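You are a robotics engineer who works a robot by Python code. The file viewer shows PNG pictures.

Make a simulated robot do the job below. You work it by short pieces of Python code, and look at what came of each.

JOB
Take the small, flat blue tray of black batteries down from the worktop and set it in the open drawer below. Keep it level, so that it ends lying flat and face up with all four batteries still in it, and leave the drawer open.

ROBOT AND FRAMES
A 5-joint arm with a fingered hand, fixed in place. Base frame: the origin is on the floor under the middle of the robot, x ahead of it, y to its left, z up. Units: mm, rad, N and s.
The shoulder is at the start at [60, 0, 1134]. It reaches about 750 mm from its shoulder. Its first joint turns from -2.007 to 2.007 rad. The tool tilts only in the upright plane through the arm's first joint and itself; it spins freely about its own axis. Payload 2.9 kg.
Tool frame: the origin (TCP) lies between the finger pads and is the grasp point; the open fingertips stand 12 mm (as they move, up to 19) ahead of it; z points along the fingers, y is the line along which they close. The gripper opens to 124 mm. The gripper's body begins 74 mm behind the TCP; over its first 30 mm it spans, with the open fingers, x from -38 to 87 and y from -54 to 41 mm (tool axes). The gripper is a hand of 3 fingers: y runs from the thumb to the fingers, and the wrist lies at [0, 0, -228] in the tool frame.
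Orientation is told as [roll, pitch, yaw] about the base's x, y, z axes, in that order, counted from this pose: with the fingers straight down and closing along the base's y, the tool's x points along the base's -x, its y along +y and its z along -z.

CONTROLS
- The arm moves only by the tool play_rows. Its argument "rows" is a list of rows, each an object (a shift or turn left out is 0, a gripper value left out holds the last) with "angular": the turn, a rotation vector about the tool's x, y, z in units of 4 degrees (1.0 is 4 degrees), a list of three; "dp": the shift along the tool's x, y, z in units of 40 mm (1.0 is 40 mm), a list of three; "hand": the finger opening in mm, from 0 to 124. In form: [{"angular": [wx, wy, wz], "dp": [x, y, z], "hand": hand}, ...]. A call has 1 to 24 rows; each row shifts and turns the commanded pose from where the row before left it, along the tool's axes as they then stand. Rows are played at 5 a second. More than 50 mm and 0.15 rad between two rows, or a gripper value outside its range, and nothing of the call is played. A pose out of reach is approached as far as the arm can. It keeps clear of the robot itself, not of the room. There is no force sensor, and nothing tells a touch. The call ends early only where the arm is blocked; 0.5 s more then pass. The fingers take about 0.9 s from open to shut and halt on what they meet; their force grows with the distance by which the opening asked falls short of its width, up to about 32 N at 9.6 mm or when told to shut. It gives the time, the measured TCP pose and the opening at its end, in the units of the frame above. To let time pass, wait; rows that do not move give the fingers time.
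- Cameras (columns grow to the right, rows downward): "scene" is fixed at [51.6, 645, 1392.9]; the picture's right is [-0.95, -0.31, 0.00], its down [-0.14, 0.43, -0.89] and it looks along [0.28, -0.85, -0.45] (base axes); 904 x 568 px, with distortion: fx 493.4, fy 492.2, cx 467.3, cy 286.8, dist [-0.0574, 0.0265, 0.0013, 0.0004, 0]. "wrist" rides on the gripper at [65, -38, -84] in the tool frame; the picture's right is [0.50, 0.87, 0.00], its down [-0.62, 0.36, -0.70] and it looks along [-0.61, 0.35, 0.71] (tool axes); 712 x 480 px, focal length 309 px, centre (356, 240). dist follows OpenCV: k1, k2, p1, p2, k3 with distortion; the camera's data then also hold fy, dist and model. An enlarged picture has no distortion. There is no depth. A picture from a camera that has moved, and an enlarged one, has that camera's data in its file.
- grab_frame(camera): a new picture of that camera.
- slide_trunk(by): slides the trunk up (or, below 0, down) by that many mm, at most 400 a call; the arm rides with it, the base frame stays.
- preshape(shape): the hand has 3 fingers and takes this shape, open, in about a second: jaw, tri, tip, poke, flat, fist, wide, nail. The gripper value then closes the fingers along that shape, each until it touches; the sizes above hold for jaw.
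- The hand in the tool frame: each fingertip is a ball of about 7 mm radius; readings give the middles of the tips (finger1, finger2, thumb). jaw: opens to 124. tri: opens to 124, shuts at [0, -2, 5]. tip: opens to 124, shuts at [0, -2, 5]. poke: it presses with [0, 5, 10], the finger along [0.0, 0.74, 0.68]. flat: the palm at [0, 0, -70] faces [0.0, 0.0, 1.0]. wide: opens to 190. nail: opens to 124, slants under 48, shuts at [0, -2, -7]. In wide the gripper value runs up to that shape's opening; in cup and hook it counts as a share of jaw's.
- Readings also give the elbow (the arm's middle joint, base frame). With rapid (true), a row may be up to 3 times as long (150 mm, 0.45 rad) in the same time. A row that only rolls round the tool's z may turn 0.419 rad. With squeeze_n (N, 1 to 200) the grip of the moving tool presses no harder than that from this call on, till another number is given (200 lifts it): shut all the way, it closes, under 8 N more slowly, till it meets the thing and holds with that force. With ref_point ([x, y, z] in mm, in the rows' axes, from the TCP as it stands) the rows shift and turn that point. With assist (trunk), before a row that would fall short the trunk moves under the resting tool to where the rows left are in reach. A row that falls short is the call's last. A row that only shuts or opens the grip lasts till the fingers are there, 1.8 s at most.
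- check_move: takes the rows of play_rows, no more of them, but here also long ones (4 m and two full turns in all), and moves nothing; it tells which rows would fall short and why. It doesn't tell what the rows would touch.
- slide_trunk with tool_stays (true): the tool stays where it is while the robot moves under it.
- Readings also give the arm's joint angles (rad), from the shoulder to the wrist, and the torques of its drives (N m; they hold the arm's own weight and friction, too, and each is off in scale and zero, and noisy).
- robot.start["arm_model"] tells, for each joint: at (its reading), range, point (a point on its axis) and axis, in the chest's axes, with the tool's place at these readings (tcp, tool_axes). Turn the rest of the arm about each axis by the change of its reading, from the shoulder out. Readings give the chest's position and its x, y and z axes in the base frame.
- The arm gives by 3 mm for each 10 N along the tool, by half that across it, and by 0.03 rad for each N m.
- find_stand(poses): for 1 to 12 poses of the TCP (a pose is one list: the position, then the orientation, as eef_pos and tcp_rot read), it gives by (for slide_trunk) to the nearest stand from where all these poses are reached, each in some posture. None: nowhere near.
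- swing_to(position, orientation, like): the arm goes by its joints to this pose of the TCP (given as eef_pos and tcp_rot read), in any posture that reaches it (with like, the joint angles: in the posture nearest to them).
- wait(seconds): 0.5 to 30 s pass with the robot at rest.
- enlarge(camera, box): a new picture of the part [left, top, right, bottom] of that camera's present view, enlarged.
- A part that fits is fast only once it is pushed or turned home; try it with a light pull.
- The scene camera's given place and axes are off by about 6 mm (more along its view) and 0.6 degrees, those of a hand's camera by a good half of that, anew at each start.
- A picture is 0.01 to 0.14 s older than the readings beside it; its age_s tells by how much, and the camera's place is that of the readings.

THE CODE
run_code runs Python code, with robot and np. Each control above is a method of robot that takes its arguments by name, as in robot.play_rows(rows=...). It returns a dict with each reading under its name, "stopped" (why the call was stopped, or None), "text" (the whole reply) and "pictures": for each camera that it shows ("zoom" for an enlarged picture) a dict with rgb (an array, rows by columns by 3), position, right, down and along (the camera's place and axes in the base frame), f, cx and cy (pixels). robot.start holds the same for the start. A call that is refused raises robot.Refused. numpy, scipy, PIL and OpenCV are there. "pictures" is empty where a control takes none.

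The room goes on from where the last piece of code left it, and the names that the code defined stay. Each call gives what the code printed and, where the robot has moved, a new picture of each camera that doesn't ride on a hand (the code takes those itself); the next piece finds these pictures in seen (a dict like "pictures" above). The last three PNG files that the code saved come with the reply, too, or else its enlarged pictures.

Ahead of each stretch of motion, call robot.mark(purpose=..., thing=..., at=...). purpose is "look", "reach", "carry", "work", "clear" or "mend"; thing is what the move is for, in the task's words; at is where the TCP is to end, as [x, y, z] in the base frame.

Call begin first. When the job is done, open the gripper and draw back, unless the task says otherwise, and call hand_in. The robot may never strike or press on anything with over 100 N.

Request:
begin()

```text
The code runs in /workdir/runs/start0.
time: 0.0
eef_pos: [324.8, -15.0, 1167.0]
tcp_rot: [-0.002, 0.001, 0.001]
finger_gap: 124.1
shape: jaw
fingertips: [[58.5, 34.1, 4.2], [-59.2, 34.1, 4.5], [0.1, -69.0, 4.7]]
joint angles: [0.058, 0.023, 0.0, 1.829, 0.0, 1.288, -1.628]
joint torques: [-0.02, -3.54, -0.17, -3.65, -0.02, 0.03, -0.02]
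elbow: [100.4, -0.9, 1425.6]
trunk travel left (down, up): [-675.0, 315.0]
chest position: [-0.3, 0.9, 1134.2]
chest axes: [[1.0, 0.0002, 0.0001], [-0.0002, 1.0, -0.0011], [-0.0001, 0.0011, 1.0]]
at 0 s; pictures: scene
```

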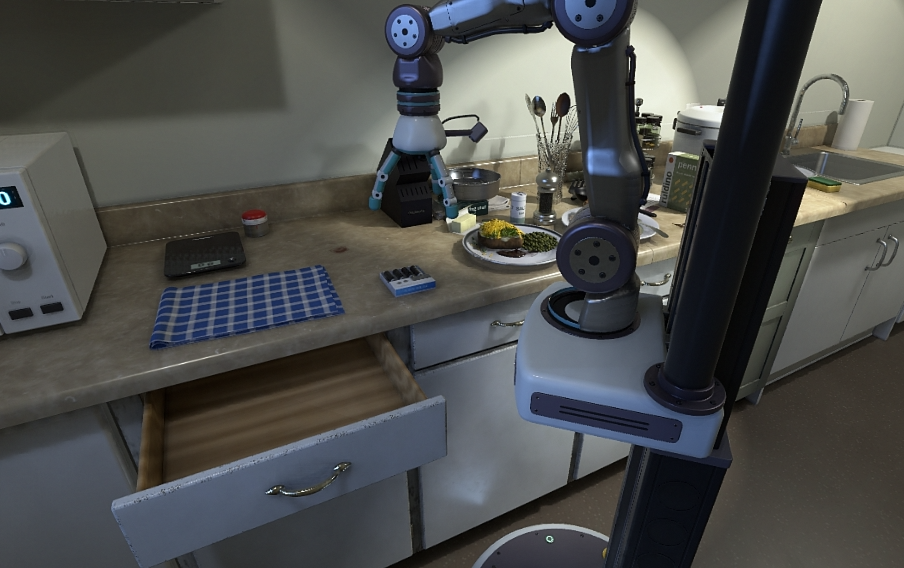

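```python
from PIL import Image
import json
print({k:(v if k!='pictures' else None) for k,v in robot.start.items()})
for k,v in robot.start['pictures'].items():
    print(k,{a:b for a,b in v.items() if a!='rgb'})
z=robot.enlarge(camera='scene',box=[360,240,460,315])
Z1=z['pictures']['zoom']; print({a:b for a,b in Z1.items() if a!='rgb'}, Z1['rgb'].shape)
Image.fromarray(Z1['rgb']).save('z1.png')
w=robot.grab_frame(camera='wrist')
W0=w['pictures']['wrist']; print({a:b for a,b in W0.items() if a!='rgb'})
Image.fromarray(W0['rgb']).save('w0.png')
z=robot.enlarge(camera='scene',box=[90,300,490,568])
Z2=z['pictures']['zoom']; print({a:b for a,b in Z2.items() if a!='rgb'}, Z2['rgb'].shape)
Image.fromarray(Z2['rgb']).save('z2.png')
```

```text
{'stopped': None, 'text': 'time: 0.0\neef_pos: [324.8, -15.0, 1167.0]\ntcp_rot: [-0.002, 0.001, 0.001]\nfinger_gap: 124.1\nshape: jaw\nfingertips: [[58.5, 34.1, 4.2], [-59.2, 34.1, 4.5], [0.1, -69.0, 4.7]]\njoint angles: [0.058, 0.023, 0.0, 1.829, 0.0, 1.288, -1.628]\njoint torques: [-0.02, -3.54, -0.17, -3.65, -0.02, 0.03, -0.02]\nelbow: [100.4, -0.9, 1425.6]\ntrunk travel left (down, up): [-675.0, 315.0]\nchest position: [-0.3, 0.9, 1134.2]\nchest axes: [[1.0, 0.0002, 0.0001], [-0.0002, 1.0, -0.0011], [-0.0001, 0.0011, 1.0]]', 'time': 0.0, 'eef_pos': [324.8, -15.0, 1167.0], 'tcp_rot': [-0.002, 0.001, 0.001], 'finger_gap': 124.1, 'shape': 'jaw', 'fingertips': [[58.5, 34.1, 4.2], [-59.2, 34.1, 4.5], [0.1, -69.0, 4.7]], 'joint angles': [0.058, 0.023, 0.0, 1.829, 0.0, 1.288, -1.628], 'joint torques': [-0.02, -3.54, -0.17, -3.65, -0.02, 0.03, -0.02], 'elbow': [100.4, -0.9, 1425.6], 'trunk travel left (down, up)': [-675.0, 315.0], 'chest position': [-0.3, 0.9, 1134.2], 'chest axes': [[1.0, 0.0002, 0.0001], [-0.0002, 1.0, -0.0011], [-0.0001,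 0.0011, 1.0]], 'pictures': None, 'arm_model': {'at': [0.05777, 0.02356, 0.0, 1.82963, 0.0, 1.28858, -1.62874], 'range': [[-1.95477, 1.95477], [-0.31416, 2.70526], [0.0, 0.0], [0.03491, 2.56563], [0.0, 0.0], [-2.00713, 2.00713], [-3.00197, 3.00197]], 'point': [[60.1, -1.1, -99.9], [60.1, -1.2, 0.1], [62.2, -1.4, 88.2], [99.9, -3.8, 293.0], [178.5, -8.4, 304.5], [326.0, -16.9, 261.7], [325.9, -16.8, 191.7]], 'axis': [[-0.0001, 0.0011, -1.0], [0.0578, 0.9983, 0.001], [0.0, 0.0, 0.0], [0.0578, 0.9983, 0.001], [0.0, 0.0, 0.0], [0.0578, 0.9983, 0.001], [-0.0001, 0.0011, -1.0]], 'slides': [False, False, False, False, False, False, False], 'tcp': [325.9, -16.6, 33.5], 'tool_axes': [[-1.0, -0.0001, 0.0001], [-0.0001, 1.0, 0.0011], [-0.0001, 0.0011, -1.0]]}}
scene {'position': array([  51.6,  645. , 1392.9]), 'right': array([-0.9505, -0.3107,  0.    ]), 'down': array([-0.1409,  0.4311, -0.8912]), 'along': array([ 0.2769, -0.8471, -0.4535]), 'f': 493.4, 'cx': 467.3, 'cy': 286.8, 'fy': 492.2, 'dist': array([-0.0574,  0.0265,  0.0013,  0.0004,  0.    ]), 'model': 'radial', 'age_s': 0.045}
wrist {'position': array([ 260.3,  -51.2, 1251.1]), 'right': array([-0.5007,  0.8657, -0.0027]), 'down': array([0.6169, 0.359 , 0.7004]), 'along': array([ 0.6073,  0.349 , -0.7138]), 'f': 308.8, 'cx': 356.0, 'cy': 240.0, 'age_s': 0.037}
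{'position': array([  51.6,  645. , 1392.9]), 'right': array([-0.9505, -0.3107,  0.    ]), 'down': array([-0.1409,  0.4311, -0.8912]), 'along': array([ 0.2769, -0.8471, -0.4535]), 'f': 3730.3, 'cx': 886.5, 'cy': 356.5, 'age_s': 0.045} (571, 904, 3)
{'position': array([ 260.3,  -51.2, 1251.1]), 'right': array([-0.5007,  0.8657, -0.0027]), 'down': array([0.6169, 0.359 , 0.7004]), 'along': array([ 0.6073,  0.349 , -0.7138]), 'f': 308.8, 'cx': 356.0, 'cy': 240.0, 'age_s': 0.037}
{'position': array([  51.6,  645. , 1392.9]), 'right': array([-0.9505, -0.3107,  0.    ]), 'down': array([-0.1409,  0.4311, -0.8912]), 'along': array([ 0.2769, -0.8471, -0.4535]), 'f': 1017.2, 'cx': 829.3, 'cy': -27.3, 'age_s': 0.045} (571, 904, 3)
at 0 s; pictures: z1.png, w0.png, z2.png
```

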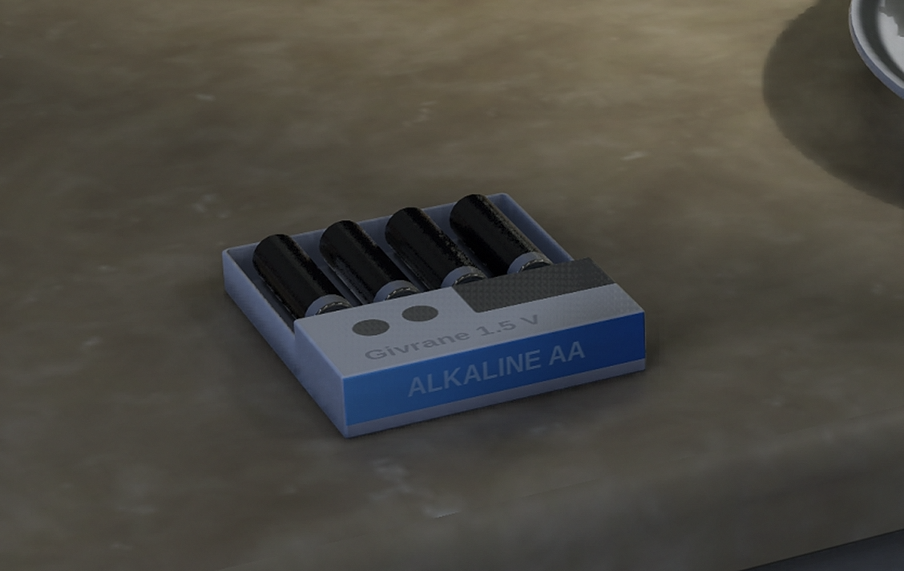

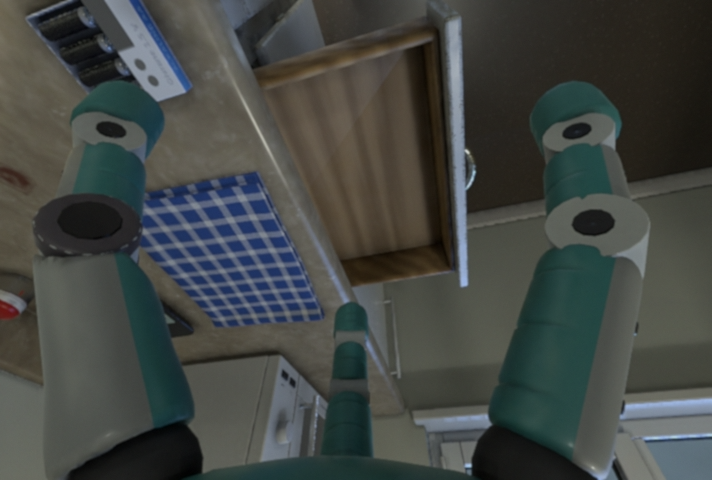

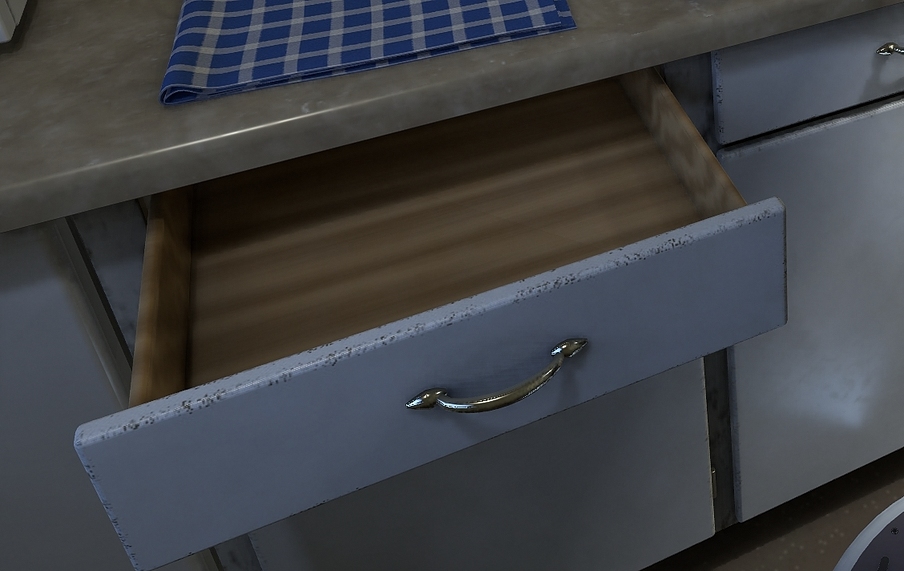

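```python
z=robot.enlarge(camera='wrist',box=[10,0,210,130])
Z3=z['pictures']['zoom']; print({a:b for a,b in Z3.items() if a!='rgb'}, Z3['rgb'].shape)
Image.fromarray(Z3['rgb']).save('z3.png')
z=robot.enlarge(camera='wrist',box=[130,0,530,340])
Z4=z['pictures']['zoom']; print({a:b for a,b in Z4.items() if a!='rgb'}, Z4['rgb'].shape)
Image.fromarray(Z4['rgb']).save('z4.png')
```

```text
{'position': array([ 260.3,  -51.2, 1251.1]), 'right': array([-0.5007,  0.8657, -0.0027]), 'down': array([0.6169, 0.359 , 0.7004]), 'along': array([ 0.6073,  0.349 , -0.7138]), 'f': 1099.4, 'cx': 1231.8, 'cy': 854.4, 'age_s': 0.037} (480, 712, 3)
{'position': array([ 260.3,  -51.2, 1251.1]), 'right': array([-0.5007,  0.8657, -0.0027]), 'down': array([0.6169, 0.359 , 0.7004]), 'along': array([ 0.6073,  0.349 , -0.7138]), 'f': 436.0, 'cx': 392.7, 'cy': 338.8, 'age_s': 0.037} (480, 712, 3)
at 0 s; pictures: z3.png, z4.png
```

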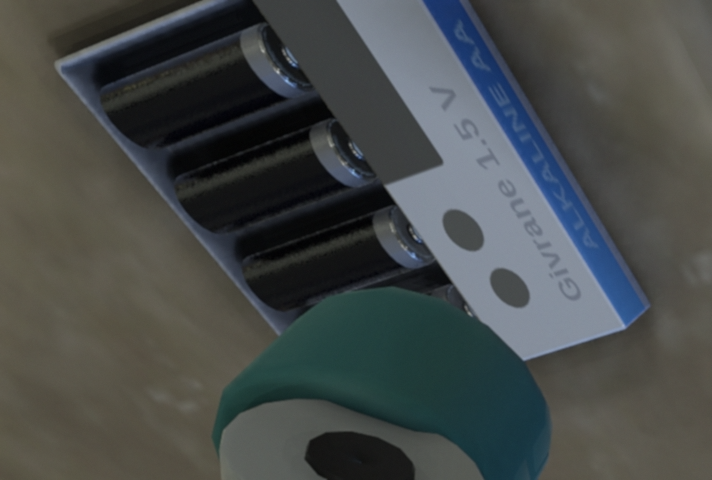

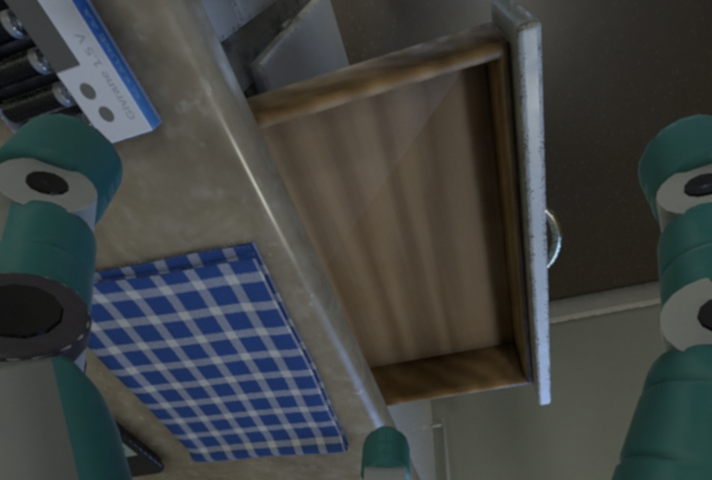

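```python
import cv2
def ray(P,uv):
    u,v=uv
    if 'dist' in P:
        K=np.array([[P['f'],0,P['cx']],[0,P['fy'],P['cy']],[0,0,1]])
        x,y=cv2.undistortPoints(np.array([[[u,v]]],float),K,np.array(P['dist']))[0,0]
    else:
        x=(u-P['cx'])/P['f']; y=(v-P['cy'])/P['f']
    d=P['right']*x+P['down']*y+P['along']
    return np.array(P['position'],float),d/np.linalg.norm(d)
def tri(*obs):
    A=np.zeros((3,3));b=np.zeros(3);R=[]
    for P,uv in obs:
        o,d=ray(P,uv);M=np.eye(3)-np.outer(d,d);A+=M;b+=M@o;R.append((o,M))
    p=np.linalg.solve(A,b)
    return p.round(1),[round(float(np.linalg.norm(M@(p-o))),1) for o,M in R]
def onz(P,uv,z):
    o,d=ray(P,uv);return (o+d*(z-o[2])/d[2]).round(1)
def proj(P,p):
    q=np.array(p,float)-P['position'];x=q@P['right']/(q@P['along']);y=q@P['down']/(q@P['along'])
    if 'dist' in P:
        k1,k2,p1,p2,k3=P['dist'];r=x*x+y*y;s=1+k1*r+k2*r*r
        x,y=x*s+2*p1*x*y+p2*(r+2*x*x),y*s+p1*(r+2*y*y)+2*p2*x*y
        return np.array([x*P['f']+P['cx'],y*P['fy']+P['cy']])
    return np.array([x*P['f']+P['cx'],y*P['f']+P['cy']])
for n,a,b in [('TFL',(343,378),(626,328)),('BFL',(347,437),(649,306)),('TBL',(295,320),(525,360)),('dotL',(370,327),(510,288)),('dotR',(420,313),(463,230)),('rect',(474,312),(443,163)),('rect2',(452,286),(385,185)),('backR',(505,194),(56,65))]:
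    print(n,*tri((Z1,a),(Z3,b)))
for n,a,b in [('front top far outer',(76,438),(550,402)),('front top near',(783,205),(540,24)),('side near/front',(746,205),(497,24)),('side far/front',(129,406),(530,383)),('towel near',(576,28),(254,242)),('towel far',(164,103),(347,450)),('handle', (490,405),(559,238))]:
    print(n,*tri((Z2,a),(Z4,b)))
```

```text
TFL [ 447.6 -139.6  939.3] [11.0, 11.0]
BFL [ 447.7 -139.7  921.9] [11.0, 11.0]
TBL [ 471.6 -162.4  940.6] [12.3, 12.3]
dotL [ 452.6 -167.9  939.8] [11.5, 11.5]
dotR [ 442.9 -179.4  940.6] [11.5, 11.5]
rect [ 428.6 -184.1  941.3] [11.8, 11.8]
rect2 [ 441.1 -196.8  941.1] [11.5, 11.5]
backR [ 455.5 -268.1  936. ] [12.2, 12.2]
front top far outer [589.  394.9 875. ] [9.4, 9.4]
front top near [267.3  68.5 878.9] [9.7, 9.7]
side near/front [293.6  51.8 857.7] [20.9, 20.9]
side far/front [589.6 360.7 859.4] [13.9, 13.9]
towel near [514.3 -51.9 919. ] [10.8, 10.8]
towel far [767.2 164.7 925.4] [5.1, 5.1]
handle [410.4 254.3 811.2] [12.6, 12.6]
at 0 s; pictures: none, as the robot has not moved
```

```python
from scipy.spatial.transform import Rotation as Rot
R0=np.diag([-1.,1,-1])
def Rtool(rot): return Rot.from_euler('xyz',rot).as_matrix()@R0
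S0=robot.start['pictures']['scene']
z=robot.enlarge(camera='scene',box=[340,110,500,230])
Z5=z['pictures']['zoom']
st=robot.start
Rt=Rtool(st['tcp_rot']);p0=np.array(st['eef_pos'])
from PIL import ImageDraw
im=Image.fromarray(Z5['rgb']);d=ImageDraw.Draw(im)
for t in st['fingertips']+[[0,0,0],[0,0,-74],[0,0,-114],[65,-38,-84]]:
    uv=proj(Z5,p0+Rt@np.array(t));print(t,uv);d.ellipse([uv[0]-3,uv[1]-3,uv[0]+3,uv[1]+3],outline='red')
im.save('z5.png')
z=robot.enlarge(camera='scene',box=[360,0,700,340])
Z6=z['pictures']['zoom']
im=Image.fromarray(Z6['rgb']);d=ImageDraw.Draw(im)
for t in [st['elbow'],p0+Rt@np.array([0,0,-228]),[60,0,1134]]:
    uv=proj(Z6,t);print(t,uv);d.ellipse([uv[0]-3,uv[1]-3,uv[0]+3,uv[1]+3],outline='red')
im.save('z6.png')
```

```text
[58.5, 34.1, 4.2] [643.75084921 521.61193719]
[-59.2, 34.1, 4.5] [290.90375195 484.61605635]
[0.1, -69.0, 4.7] [579.8236933  411.55681211]
[0, 0, 0] [504.95828381 456.80445288]
[0, 0, -74] [496.42249833 223.14421382]
[0, 0, -114] [491.45940719  87.28359905]
[65, -38, -84] [736.13283557 178.8988636 ]
[100.4, -0.9, 1425.6] [574.24432359  18.34010516]
[ 325.02754339  -14.54377253 1394.99943   ] [276.45403198  69.52541521]
[60, 0, 1134] [579.2246158  424.00131017]
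at 0 s; pictures: z5.png, z6.png
```

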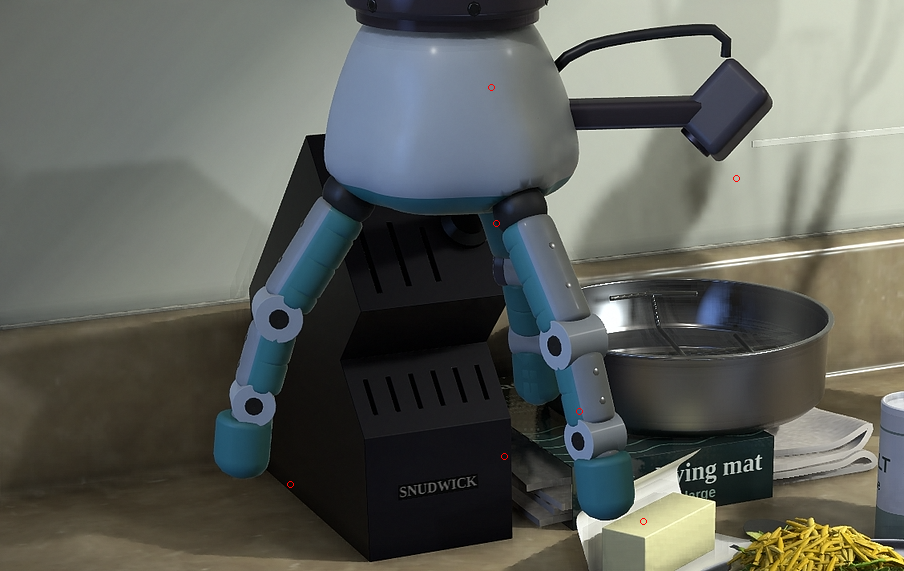

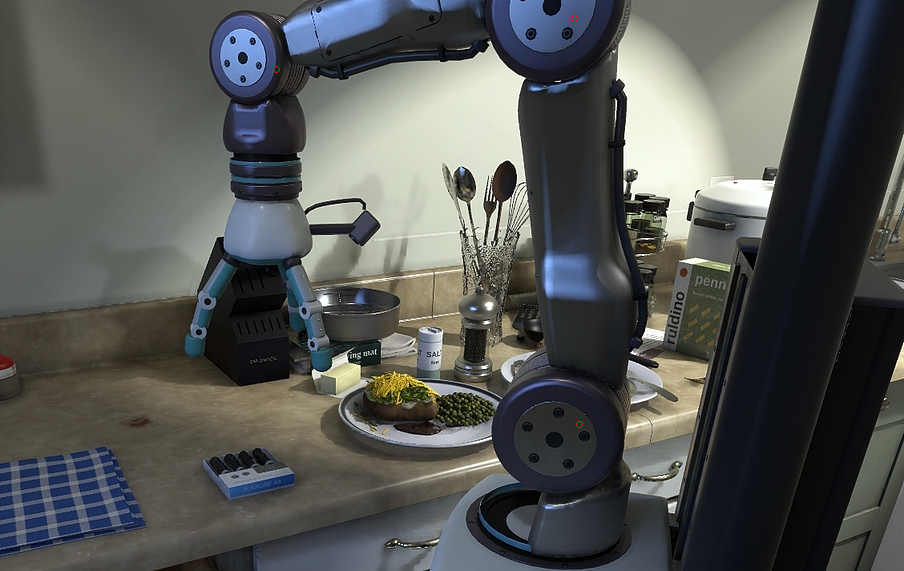

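```python
def zoom(cam,box,name=None,gain=1.0):
    P=robot.enlarge(camera=cam,box=box)['pictures']['zoom']
    if name:
        a=(255*np.clip(P['rgb']/255.*gain,0,1)**0.8).astype('uint8')
        Image.fromarray(a).save(name)
    return P
Z7=zoom('scene',[360,165,470,235],'z7.png',1.2)
Z8=zoom('scene',[340,310,470,470],'z8.png',1.4)
Z9=zoom('wrist',[230,0,480,130],'z9.png',1.3)
for P in (Z7,Z8,Z9): print(P['f'],P['cx'],P['cy'])
```

```text
3965.4 875.5 988.3
1736.4 673.6 -81.8
879.5 358.8 683.5
at 0 s; pictures: z7.png, z8.png, z9.png
```

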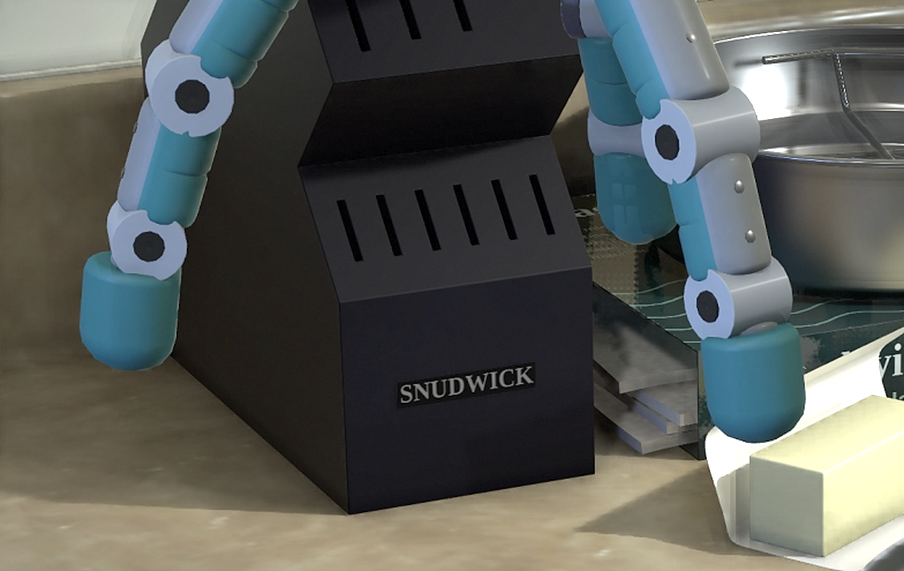

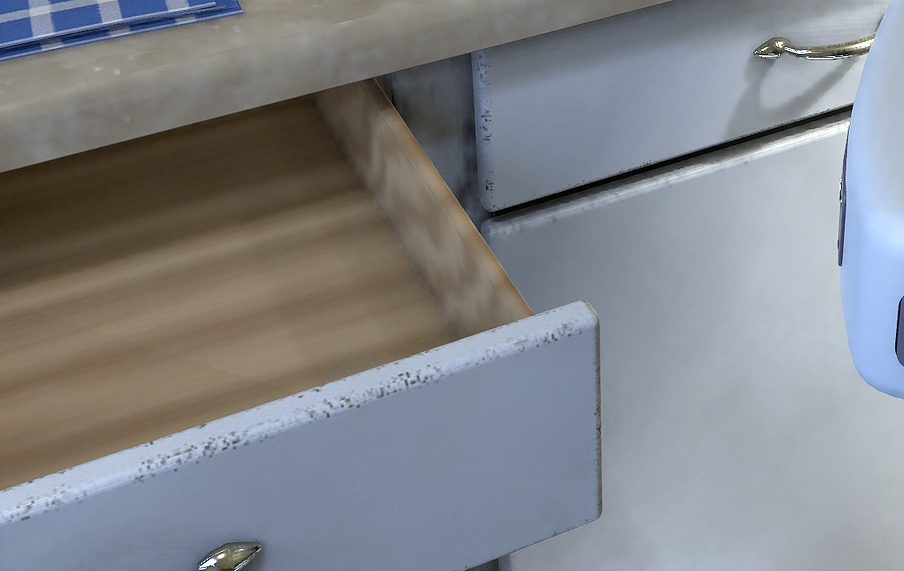

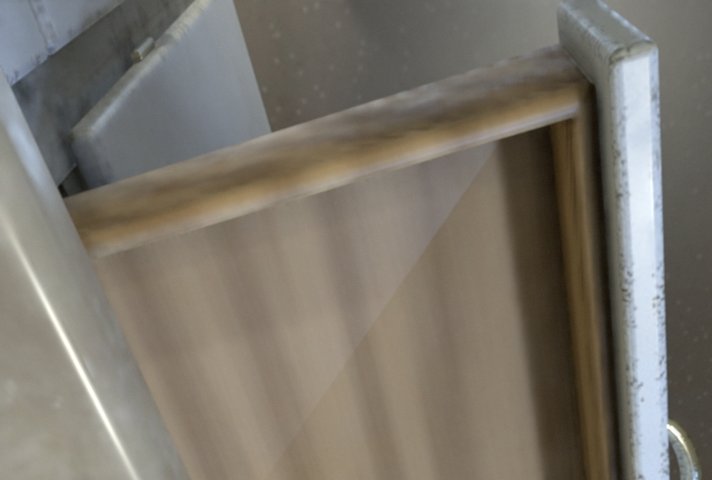

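```python
Z10=zoom('scene',[95,380,255,568],'z10.png',1.5)
Z11=zoom('wrist',[290,200,490,335],'z11.png',1.3)
Z12=zoom('scene',[140,225,360,365],'z12.png',1.3)
for P in (Z10,Z11,Z12): print(P['f'],P['cx'],P['cy'])
```

```text
1439.9 1325.5 -275.4
1098.0 235.1 142.2
1962.4 1331.8 253.2
at 0 s; pictures: z10.png, z11.png, z12.png
```

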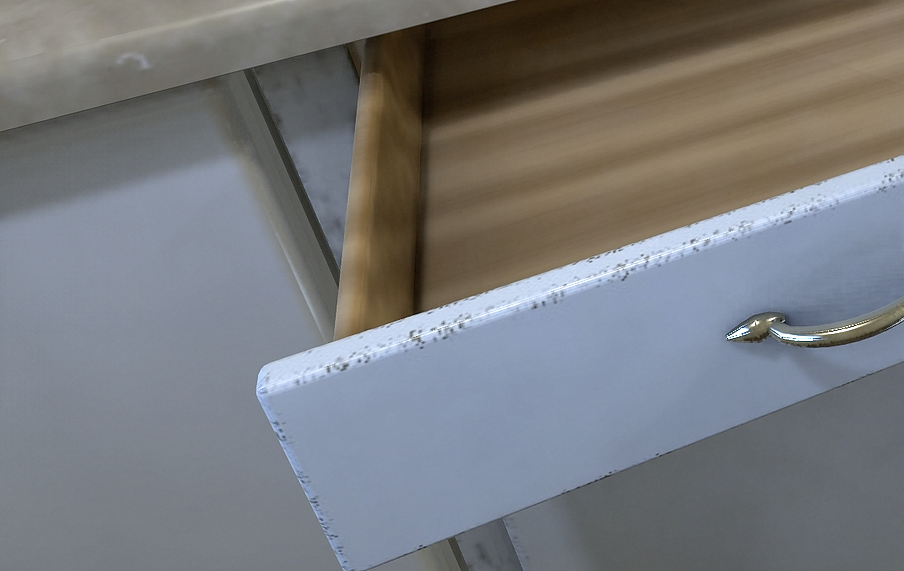

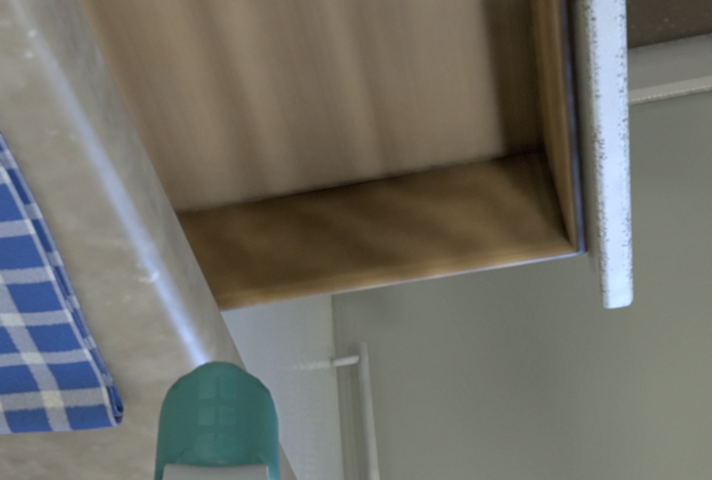

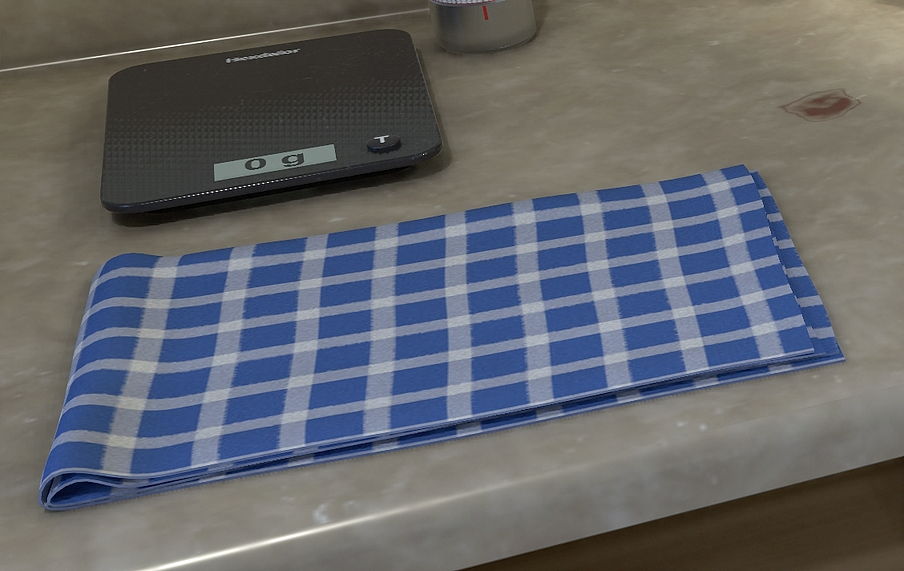

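```python
from scipy.optimize import least_squares
def corr(P,x,local=False):
    Q=dict(P);M=np.stack([P['right'],P['down'],P['along']],1)
    M2=M@Rot.from_rotvec(x[:3]).as_matrix()
    Q['right'],Q['down'],Q['along']=M2.T
    Q['position']=np.array(P['position'])+M@x[3:6]
    return Q
known=[(Z7,(755,397),p0+Rt@np.array(st['fingertips'][0]),1.0),(Z7,(128,328),p0+Rt@np.array(st['fingertips'][1]),1.0),(Z7,(637,205),p0+Rt@np.array(st['fingertips'][2]),1.3),(Z5,(697,143),p0+Rt@np.array([65,-38,-84]),4.0)]
ax=np.array([0.0578,0.9983,0.001])
lines=[(Z6,(242,58),p0+Rt@np.array([0,0,-228])),(Z6,(552,5),np.array(st['elbow'])),(Z6,(554,439),np.array([59.8,-0.3,1134.3]))]
pairs={'TFL':[(Z1,(343,378),'s',.4),(Z3,(626,328),'w',.4)],'BFL':[(Z1,(347,437),'s',.5),(Z3,(649,306),'w',.5)],
'dotL':[(Z1,(370,327),'s',.3),(Z3,(510,288),'w',.3)],'dotR':[(Z1,(420,313),'s',.3),(Z3,(463,230),'w',.3)],
'rect':[(Z1,(474,312),'s',.4),(Z3,(443,163),'w',.4)],'rect2':[(Z1,(452,286),'s',.4),(Z3,(385,185),'w',.4)],'backR':[(Z1,(505,194),'s',.5),(Z3,(56,65),'w',.5)],
'dNO':[(Z8,(597,318),'s',1.5),(Z9,(655,47),'w',1.5)],'dNI':[(Z8,(583,301),'s',1.5),(Z9,(613,55),'w',1.5)],
'dFO':[(Z10,(259,392),'s',1.5),(Z11,(632,303),'w',1.5)],'dFI':[(Z10,(262,368),'s',1.5),(Z11,(603,307),'w',1.5)],
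'door':[(Z8,(485,228),'s',2.5),(Z9,(78,135),'w',2.5)],
'towN':[(Z12,(845,360),'s',1.),(Z4,(254,242),'w',1.5)],'towF':[(Z12,(45,508),'s',2),(Z11,(120,424),'w',2)],
'stain':[(Z12,(822,104),'s',2),(W0,(12,178),'w',2.5)],'speck':[(Z12,(322,514),'s',1),(Z11,(152,277),'w',1)]}
def perp(P,uv,p):
    o,d=ray(P,uv);q=p-o;return q-d*(q@d)
def solve(pairs,level,verbose=True):
    names=list(pairs)
    x0=np.concatenate([np.zeros(12),[45,50,50]]+[tri(*[(o[0],o[1]) for o in pairs[n]])[0] for n in names])
    def res(x):
        r=[x[:3]/0.008,x[3:6]/np.array([5,5,8]),x[6:9]/0.005,x[9:12]/np.array([3,3,4])]
        for P,uv,p,s in known: r.append(perp(corr(P,x[:6]),uv,p)/s)
        for i,(P,uv,p) in enumerate(lines): r.append(perp(corr(P,x[:6]),uv,p+ax*x[12+i])/2.0); r.append([(x[12+i]-50)/15])
        pts={n:x[15+3*i:18+3*i] for i,n in enumerate(names)}
        for n in names:
            for P,uv,c,s in pairs[n]: r.append(perp(corr(P,x[:6] if c=='s' else x[6:12]),uv,pts[n])/s)
        for a,b,s in level: r.append([(pts[a][2]-pts[b][2])/s])
        return np.concatenate(r)
    s=least_squares(res,x0,x_scale=np.concatenate([[.01]*3,[5]*3,[.01]*3,[5]*(len(x0)-9)]))
    C=np.linalg.inv(s.jac.T@s.jac);sd=np.sqrt(np.diag(C))
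    if verbose:
        print('cost',s.cost,'scene',np.degrees(s.x[:3]).round(2),s.x[3:6].round(1),'wrist',np.degrees(s.x[6:9]).round(2),s.x[9:12].round(1),s.x[12:15].round(1))
        for i,n in enumerate(names): print(n,s.x[15+3*i:18+3*i].round(1),sd[15+3*i:18+3*i].round(1),[round(float(np.linalg.norm(perp(corr(P,s.x[:6] if c=='s' else s.x[6:12]),uv,s.x[15+3*i:18+3*i]))),1) for P,uv,c,_ in pairs[n]])
    return s.x[:6],s.x[6:12],{n:s.x[15+3*i:18+3*i] for i,n in enumerate(names)}
level=[('dNO','dFO',1),('dNI','dFI',1),('stain','BFL',1),('speck','BFL',1.5),('towN','BFL',1.5),('TFL','dotL',.3),('TFL','dotR',.3),('TFL','rect',.3),('TFL','rect2',.3)]
xs,xw,pts=solve(pairs,level)
```

```text
cost 42.94204712896968 scene [-0.5   0.73  0.05] [4.  2.2 1.9] wrist [0.31 0.03 0.05] [-0.3  3.8  3.7] [32.  36.9 54.7]
TFL [ 441.  -140.2  933.4] [2.5 3.9 2.8] [0.2, 0.2]
BFL [ 441.3 -140.6  915.5] [2.5 3.9 2.9] [0.2, 0.2]
dotL [ 446.1 -168.9  933.4] [2.5 4.2 2.8] [0.1, 0.1]
dotR [ 436.8 -180.9  933.4] [2.5 4.3 2.8] [0.0, 0.0]
rect [ 422.9 -186.4  933.3] [2.4 4.3 2.8] [0.3, 0.4]
rect2 [ 435.2 -198.9  933.4] [2.5 4.4 2.8] [0.1, 0.1]
backR [ 450.2 -272.2  926.6] [3.1 5.6 3.5] [0.1, 0.1]
dNO [261.   69.7 869.7] [2.  3.  3.2] [0.5, 0.5]
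dNI [270.9  58.9 868.1] [2.  3.1 3.2] [1.1, 1.1]
dFO [583.7 392.9 869.8] [4.1 2.7 3.3] [0.8, 0.7]
dFI [595.5 382.9 868.2] [4.1 2.7 3.3] [0.4, 0.3]
door [ 414.8 -117.6  751. ] [3.5 4.9 5.9] [13.3, 13.3]
towN [505.2 -52.1 915.8] [3.  3.6 2.9] [0.2, 0.3]
towF [755.3 162.  923.2] [5.3 3.3 3.6] [3.4, 3.4]
stain [ 673.9 -320.   915.5] [5.2 6.4 3.1] [0.9, 1.4]
speck [647.7 125.1 915.1] [3.8 2.9 2.9] [0.6, 0.7]
at 0 s; pictures: none, as the robot has not moved
```

```python
pairs.pop('door');pairs.pop('towF')
xs,xw,pts=solve(pairs,level)
cs=lambda P:corr(P,xs); cw=lambda P:corr(P,xw)
zt=pts['BFL'][2]; ztop=pts['TFL'][2]; zw=pts['backR'][2]
T={'TFL':onz(cs(Z1),(343,378),ztop),'TFR':onz(cs(Z1),(645,311),ztop),'BFR':onz(cs(Z1),(645,370),zt),'TBL':onz(cs(Z1),(295,320),ztop),'TBR':onz(cs(Z1),(588,258),ztop),'backL':onz(cs(Z1),(223,250),zw),'backR':onz(cs(Z1),(505,194),zw),'backLb':onz(cs(Z1),(225,290),zt)}
for k,v in T.items():print(k,v)
n=np.linalg.norm
print('width',n(T['TFL']-T['TFR']),n(T['backL']-T['backR']),'len',n((T['TFL']-T['backL'])[:2]),n((T['TFR']-T['backR'])[:2]))
for a,b in [('TFR','TFL'),('backR','backL'),('backL','TFL'),('backR','TFR')]:
    d=T[b]-T[a];print(a,b,np.degrees(np.arctan2(d[1],d[0])))
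u=pts['dFO']-pts['dNO'];u[2]=0;u/=n(u);v=np.array([u[1],-u[0],0]);print(u,v)
O=pts['dNI']
def uvz(p): return np.array([(p-O)@u,(p-O)@v,p[2]]).round(1)
for k in ['dNO','dNI','dFO','dFI','TFL','towN','speck']:print(k,uvz(pts[k]))
# lines along v: intersect two planes
def line2(P,a,b,Q,c,d):
    o1,r1=ray(P,a);_,r2=ray(P,b);n1=np.cross(r1,r2);n1/=n(n1)
    o2,r3=ray(Q,c);_,r4=ray(Q,d);n2=np.cross(r3,r4);n2/=n(n2)
    out=[]
    for r in (r3,r4):
        out.append(uvz(o2+r*((o1-o2)@n1)/(r@n1)))
    return out
print('far floor line',line2(cs(Z10),(424,40),(415,310),cw(Z11),(180,211),(543,151)))
print('far wall top inner',line2(cs(Z10),(383,45),(357,325),cw(Z11),(220,305),(575,250)))
print('near floor line',line2(cs(Z8),(316,100),(455,335),cw(Z9),(100,258),(552,124)))
print('worktop lower edge',line2(cs(Z12),(455,571),(904,457),cw(Z11),(85,0),(235,340)))
```

```text
cost 8.747783235116783 scene [-0.56  0.86 -0.17] [2.8 1.3 0.9] wrist [ 0.02 -0.02 -0.07] [-0.1  0.3  3.6] [34.2 42.2 52.5]
TFL [ 440.1 -140.7  932.6] [2.5 4.  2.8] [0.2, 0.2]
BFL [ 440.6 -141.3  914.4] [2.5 3.9 2.9] [0.3, 0.3]
dotL [ 445.2 -169.4  932.6] [2.5 4.2 2.8] [0.1, 0.1]
dotR [ 436.  -181.4  932.6] [2.5 4.3 2.8] [0.0, 0.0]
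rect [ 422.1 -186.8  932.6] [2.4 4.3 2.8] [0.3, 0.3]
rect2 [ 434.4 -199.3  932.6] [2.5 4.5 2.8] [0.1, 0.1]
backR [ 449.2 -272.2  926.1] [3.1 5.6 3.5] [0.0, 0.0]
dNO [260.4  68.4 868.4] [2.  3.  3.2] [0.3, 0.2]
dNI [270.4  57.7 866.8] [2.  3.1 3.2] [0.8, 0.8]
dFO [583.3 393.1 868.5] [4.1 2.7 3.3] [0.3, 0.2]
dFI [595.1 383.1 866.9] [4.1 2.7 3.3] [0.3, 0.4]
towN [504.6 -52.7 914.6] [3.  3.6 3. ] [0.2, 0.5]
stain [ 673.2 -320.4  914.4] [5.2 6.4 3.1] [0.3, 0.6]
speck [647.4 125.  913.8] [3.8 2.9 2.9] [0.3, 0.2]
TFL [ 439.9 -140.4  932.6]
TFR [ 378.6 -201.9  932.6]
BFR [ 379.  -201.9  914.4]
TBL [ 466.3 -166.9  932.6]
TBR [ 405.3 -227.6  932.6]
backL [ 510.5 -211.9  926.1]
backR [ 449.2 -272.2  926.1]
backLb [ 509.9 -210.   914.4]
width 86.83282789360251 85.98709205456363 len 100.48188891536626 99.63157130147047
TFR TFL 45.09331551930496
backR backL 44.52882822411942
backL TFL 134.63711814167434
backR TFR 135.121992248969
[0.70507852 0.70912925 0.        ] [ 0.70912925 -0.70507852  0.        ]
dNO [ 6.000e-01 -1.460e+01  8.684e+02]
dNI [  0.    0.  866.8]
dFO [458.5 -14.6 868.5]
dFI [459.7   0.9 866.9]
TFL [-20.9 260.3 932.6]
towN [ 86.9 243.9 914.6]
speck [313.6 220.  913.8]
far floor line [array([433.4, 249.2, 759.7]), array([430.5,  13.1, 766.8])]
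far wall top inner [array([431.2, 219.7, 844.5]), array([432.4,  10.5, 845.3])]
near floor line [array([ 32.7, 234.6, 794.8]), array([ 33.9,  13.8, 791.9])]
worktop lower edge [array([171.5, 205.3, 878.9]), array([422.4, 207.9, 878.1])]
at 0 s; pictures: none, as the robot has not moved
```

```python
def Ryaw(y): return Rot.from_euler('z',y).as_matrix()@R0
def mkrows(p,R,poses,hand=None):
    rows=[]
    for i,(q,Q) in enumerate(poses):
        r={'dp':(R.T@(np.array(q)-p)/40).tolist(),'angular':(Rot.from_matrix(R.T@Q).as_rotvec()/np.radians(4)).tolist()}
        if hand is not None: r['hand']=float(hand if np.isscalar(hand) else hand[i])
        rows.append(r);p=np.array(q,float);R=Q
    return rows
def bez(ctrl,N=400):
    t=np.linspace(0,1,N)[:,None];P=[np.array(c,float)[None]+0*t for c in ctrl]
    while len(P)>1:P=[a*(1-t)+b*t for a,b in zip(P,P[1:])]
    return P[0]
def timed(curve,N):
    L=np.r_[0,np.cumsum(np.linalg.norm(np.diff(curve,axis=0),axis=1))]
    t=np.arange(1,N+1)/N;s=(1-np.cos(np.pi*t))/2
    return np.stack([np.interp(s*L[-1],L,curve[:,k]) for k in range(3)],1),s
C=np.mean([T[k] for k in ('TFL','TFR','backL','backR')],0);print(C)
print('plate edge',[ (onz(cs(S0),q,930),uvz(onz(cs(S0),q,930))) for q in [(461,243),(470,255),(490,263)]],uvz(C))
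yaw=np.radians(44.85)
hover=np.array([C[0],C[1],968.])
pp,s=timed(bez([p0,[C[0],C[1],1130],hover]),12)
rows1=mkrows(p0,Ryaw(0),[(q,Ryaw(yaw*min(1,si*1.15))) for q,si in zip(pp,s)])
print([round(40*n(r['dp'])) for r in rows1],[round(np.radians(4)*n(r['angular']),3) for r in rows1])
print(robot.check_move(rows=rows1)['text'])
D=O+u*190+v*100;D[2]=775;print(D)
print(robot.check_move(rows=mkrows(p0,Ryaw(0),[(hover,Ryaw(yaw)),([C[0],C[1],927],Ryaw(yaw)),(hover,Ryaw(yaw)),([D[0],D[1],970],Ryaw(yaw)),(D,Ryaw(yaw))]))['text'])
```

```text
[ 444.55 -206.6   929.35]
plate edge [(array([ 393.7, -418.4,  930. ]), array([-250.6,  423.2,  930. ])), (array([ 351.5, -356. ,  930. ]), array([-236.2,  349.2,  930. ])), (array([ 296.1, -328. ,  930. ]), array([-255.4,  290.2,  930. ]))] [-64.6 309.9 929.4]
[6, 17, 26, 34, 40, 43, 43, 40, 34, 26, 17, 6] [np.float64(0.015), np.float64(0.045), np.float64(0.072), np.float64(0.093), np.float64(0.109), np.float64(0.116), np.float64(0.116), np.float64(0.109), np.float64(0.093), np.float64(0.014), np.float64(0.0), np.float64(0.0)]
every row is in reach
fingertips at the last pose, as now bent (base frame): [[380.0, -224.0, 963.0], [463.0, -141.0, 963.0], [494.0, -256.0, 963.0]]
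[475.22884449 121.9318152  775.        ]
every row is in reach
fingertips at the last pose, as now bent (base frame): [[410.0, 104.0, 770.0], [494.0, 187.0, 770.0], [525.0, 73.0, 770.0]]
at 0 s; pictures: scene
```

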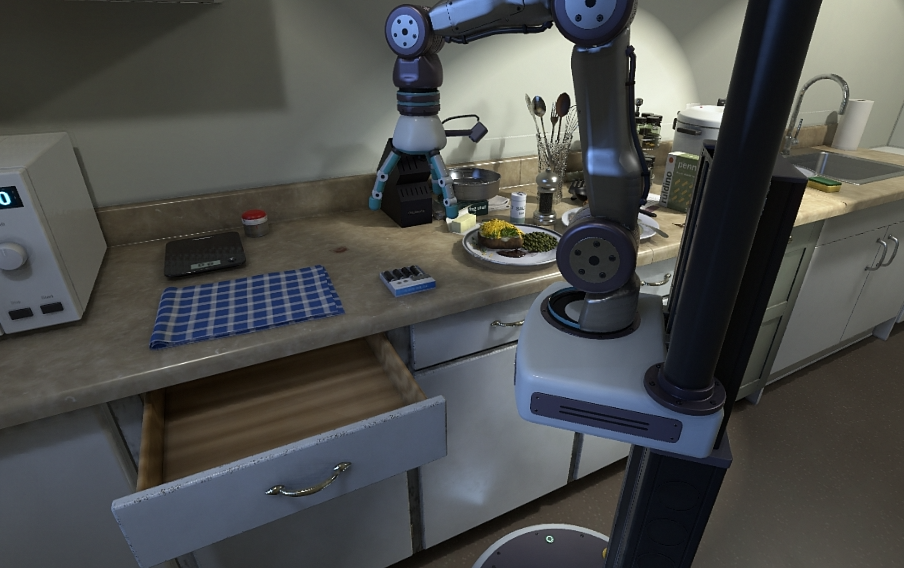

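```python
robot.mark(purpose='reach',thing='blue tray of batteries',at=hover.round(1).tolist())
r=robot.play_rows(rows=rows1);print(r['text'])
cmd_p,cmd_R=hover.copy(),Ryaw(yaw)
r1=r
w=robot.grab_frame(camera='wrist');W1=w['pictures']['wrist'];print(w['text'])
Image.fromarray(W1['rgb']).save('w1.png')
Z13=zoom('scene',[345,215,470,310],'z13.png',1.2)
```

```text
time: 3.4
eef_pos: [444.8, -207.7, 968.8]
tcp_rot: [0.001, 0.002, 0.781]
finger_gap: 124.1
shape: jaw
fingertips: [[58.5, 34.1, 4.2], [-59.2, 34.1, 4.5], [0.1, -69.0, 4.7]]
joint angles: [0.494, 0.826, 0.0, 1.403, 0.0, 0.916, -2.847]
joint torques: [0.24, -9.1, -0.12, -3.09, -0.04, -0.02, -0.06]
elbow: [268.5, -113.1, 1309.4]
joints allow a turn about the tool's z of: [5.76, 0.0]
trunk travel left (down, up): [-675.0, 315.0]
chest position: [1.6, -0.1, 1134.5]
chest axes: [[1.0, 0.0, -0.0008], [0.0, 1.0, -0.0002], [0.0008, 0.0002, 1.0]]
taken
at 3 s; pictures: scene, w1.png, z13.png
```

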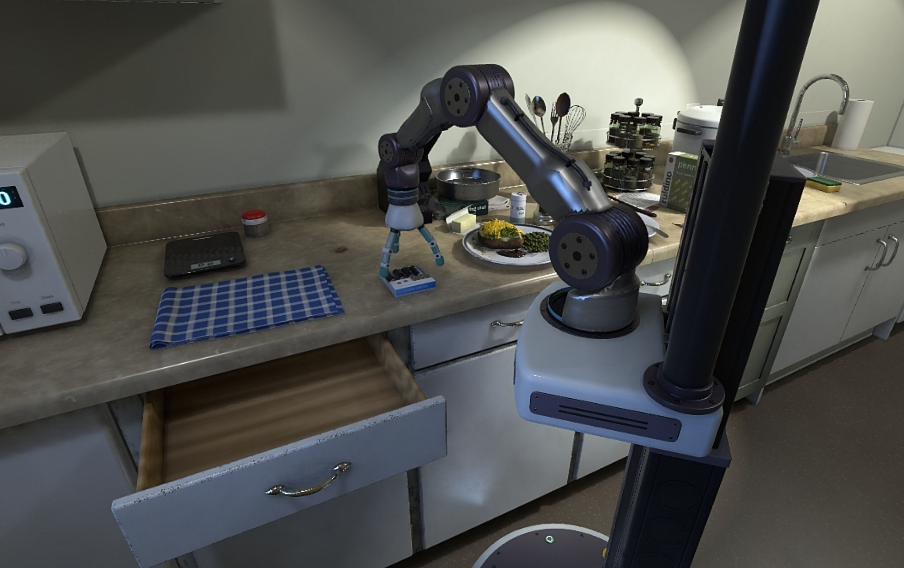

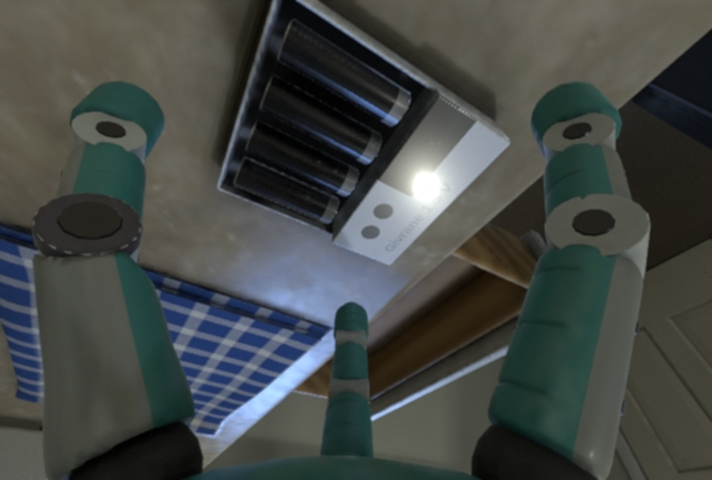

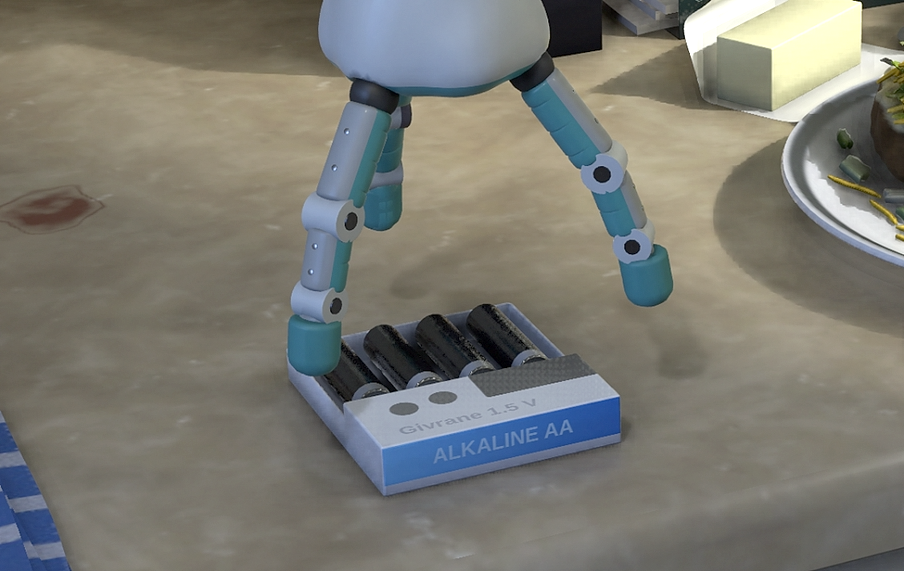

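```python
Z14=zoom('wrist',[200,0,520,280],'z14.png',1.2)
Z15=zoom('wrist',[320,170,470,275],'z15.png',1.2)
Z16=zoom('wrist',[400,70,530,175],'z16.png',1.2)
print(Z14['position'],Z14['right'],Z14['down'],Z14['along'])
for k in ['TFL','TFR','TBL','TBR','backL','backR']: print(k,proj(cw(Z14),T[k]).round(),proj(cw(Z15),T[k]).round(),proj(cw(Z16),T[k]).round())
for k in ['dotL','dotR']: print(k,proj(cw(Z15),pts[k]).round())
p1=np.array(r1['eef_pos']);R1=Rtool(r1['tcp_rot'])
for t in r1['fingertips']: print(proj(cs(Z13),p1+R1@np.array(t)).round())
```

```text
[ 425.4 -279.8 1051.4] [-0.9651  0.2621  0.0036] [0.1891 0.6869 0.7017] [ 0.1814  0.6778 -0.7124]
TFL [415. 456.] [354. 438.] [ 34. 895.]
TFR [625. 247.] [ 913. -118.] [593. 339.]
TBL [316. 417.] [ 91. 334.] [-229.  791.]
TBR [503. 169.] [ 589. -325.] [269. 132.]
backL [117. 319.] [-442.   75.] [-762.  532.]
backR [231. -25.] [-137. -845.] [-457. -388.]
dotL [262. 285.]
dotR [322. 188.]
[640. 284.]
[315. 352.]
[378. 210.]
at 3 s; pictures: z14.png, z15.png, z16.png
```

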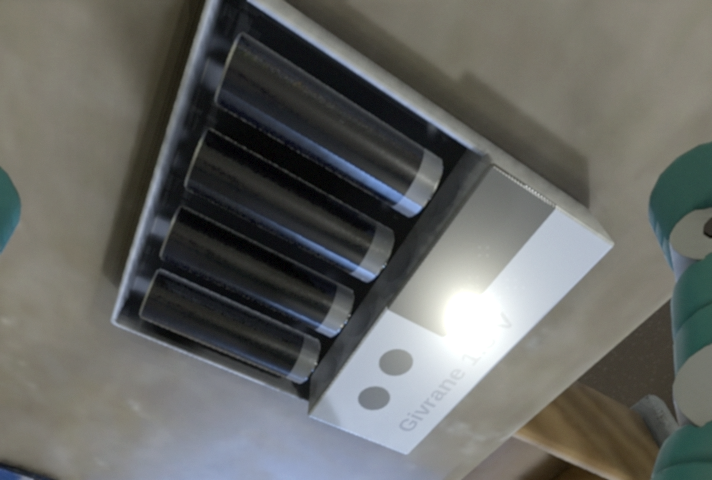

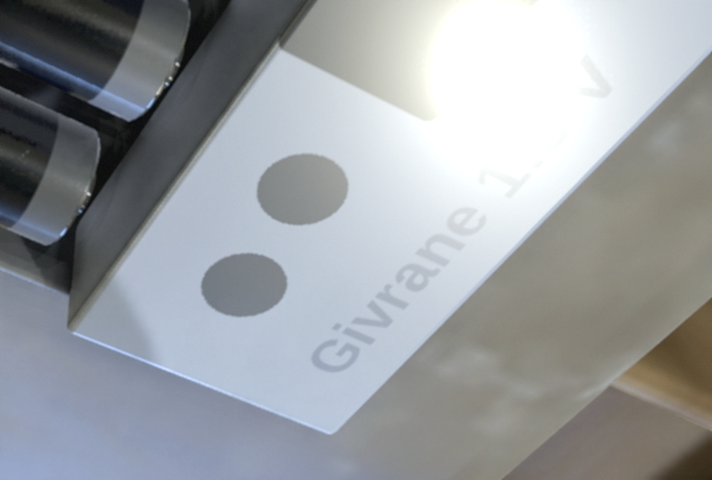

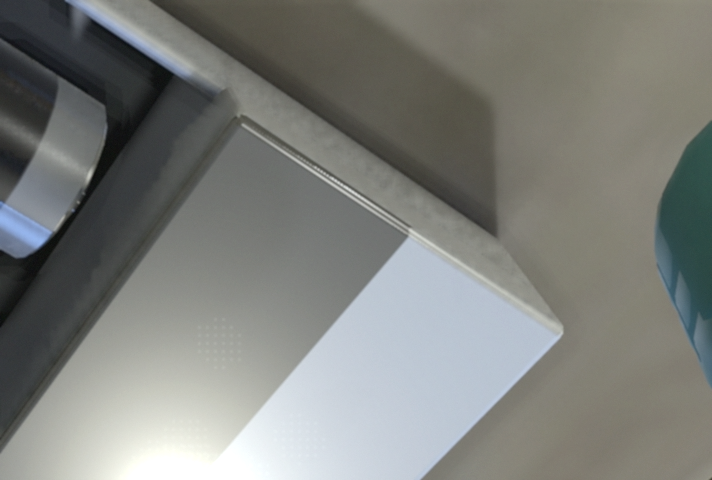

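```python
for t,q in zip(r1['fingertips'],[(648,283),(314,350),(381,209)]): known.append((Z13,q,p1+R1@np.array(t),1.0))
pairs['TFL'].append((Z15,(332,435),'w',.4))
pairs['dotL'].append((Z15,(244,285),'w',.3))
pairs['dotR'].append((Z15,(302,189),'w',.3))
pairs['rect2'].append((Z15,(280,47),'w',.4))
pairs['TBL']=[(Z1,(295,320),'s',.5),(Z15,(69,331),'w',.4)]
pairs['TFR']=[(Z1,(645,311),'s',.5),(Z16,(563,330),'w',.4)]
pairs['TBR']=[(Z1,(588,258),'s',.5),(Z16,(240,116),'w',.4)]
pairs['BFR']=[(Z1,(645,370),'s',.5),(Z16,(499,238),'w',.5)]
pairs['backL']=[(Z1,(223,250),'s',.5),(Z14,(112,321),'w',.5)]
level2=level+[('TFL','TFR',.3),('TFL','TBL',.3),('TFL','TBR',.3),('BFL','BFR',.4),('backL','backR',.4)]
xs,xw,pts=solve(pairs,level2)
C=np.mean([pts[k] for k in ('TFL','TFR','backL','backR')],0);print(C)
for k in ('TFL','TFR','backL','backR','BFL','BFR'): print(k,(R1.T@(pts[k]-p1)).round(1))
for a,b in [('TFR','TFL'),('backR','backL'),('backL','TFL'),('backR','TFR')]:
    d=pts[b]-pts[a];print(a,b,np.degrees(np.arctan2(d[1],d[0])),n(d[:2]))
```

```text
cost 14.11964147302869 scene [-0.57  0.67 -0.24] [5.1 1.4 0.4] wrist [-0.   -0.09 -0.29] [1.2 0.5 4.1] [34.6 41.5 52.4]
TFL [ 441.4 -140.4  932. ] [0.7 1.2 0.9] [0.3, 0.2, 0.2]
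BFL [ 441.8 -141.   913.7] [0.8 1.4 1. ] [0.4, 0.4]
dotL [ 446.4 -168.9  932.1] [0.7 1.3 0.9] [0.1, 0.0, 0.1]
dotR [ 437.2 -181.   932.1] [0.7 1.3 0.9] [0.1, 0.0, 0.1]
rect [ 423.3 -186.6  932. ] [0.8 1.4 0.9] [0.3, 0.3]
rect2 [ 435.7 -199.   932.1] [0.8 1.3 0.9] [0.2, 0.1, 0.1]
backR [ 450.7 -272.1  925.7] [1.  1.6 1. ] [0.2, 0.1]
dNO [260.7  68.5 867.6] [1.4 2.  1.9] [0.0, 0.0]
dNI [270.6  57.8 866.1] [1.4 2.  1.9] [0.7, 0.7]
dFO [583.2 394.3 867.6] [2.4 1.9 1.9] [0.3, 0.2]
dFI [595.  384.2 866.1] [2.4 1.8 1.9] [0.3, 0.2]
towN [505.5 -52.  914.1] [1.5 1.7 1.5] [0.2, 0.6]
stain [ 676.1 -320.6  913.6] [3.  3.4 1.4] [0.3, 0.3]
speck [648.1 126.2 913.3] [1.8 1.3 1.4] [0.2, 0.1]
TBL [ 467.8 -166.9  932. ] [0.8 1.2 0.9] [0.1, 0.1]
TFR [ 380.2 -202.7  931.9] [0.9 1.5 0.9] [0.3, 0.1]
TBR [ 406.7 -228.5  931.9] [0.9 1.5 0.9] [0.4, 0.2]
BFR [ 380.3 -202.8  913.6] [0.9 1.5 1. ] [0.3, 0.2]
backL [ 511.6 -210.8  925.8] [0.9 1.2 1. ] [0.2, 0.1]
[ 445.96734673 -206.49395148  928.83810487]
TFL [-45.   50.2  36.8]
TFR [42.2 49.  37. ]
backL [-45.3 -49.3  42.9]
backR [ 41.1 -49.9  43.1]
BFL [-44.9  49.5  55.1]
BFR [42.2 48.8 55.4]
TFR TFL 45.513210181738835 87.29174638051518
backR backL 45.19764552766418 86.41149272001412
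backL TFL 134.8962482219056 99.40983595745796
backR TFR 135.40382800004116 98.92833181490379
at 3 s; pictures: none, as the robot has not moved
```

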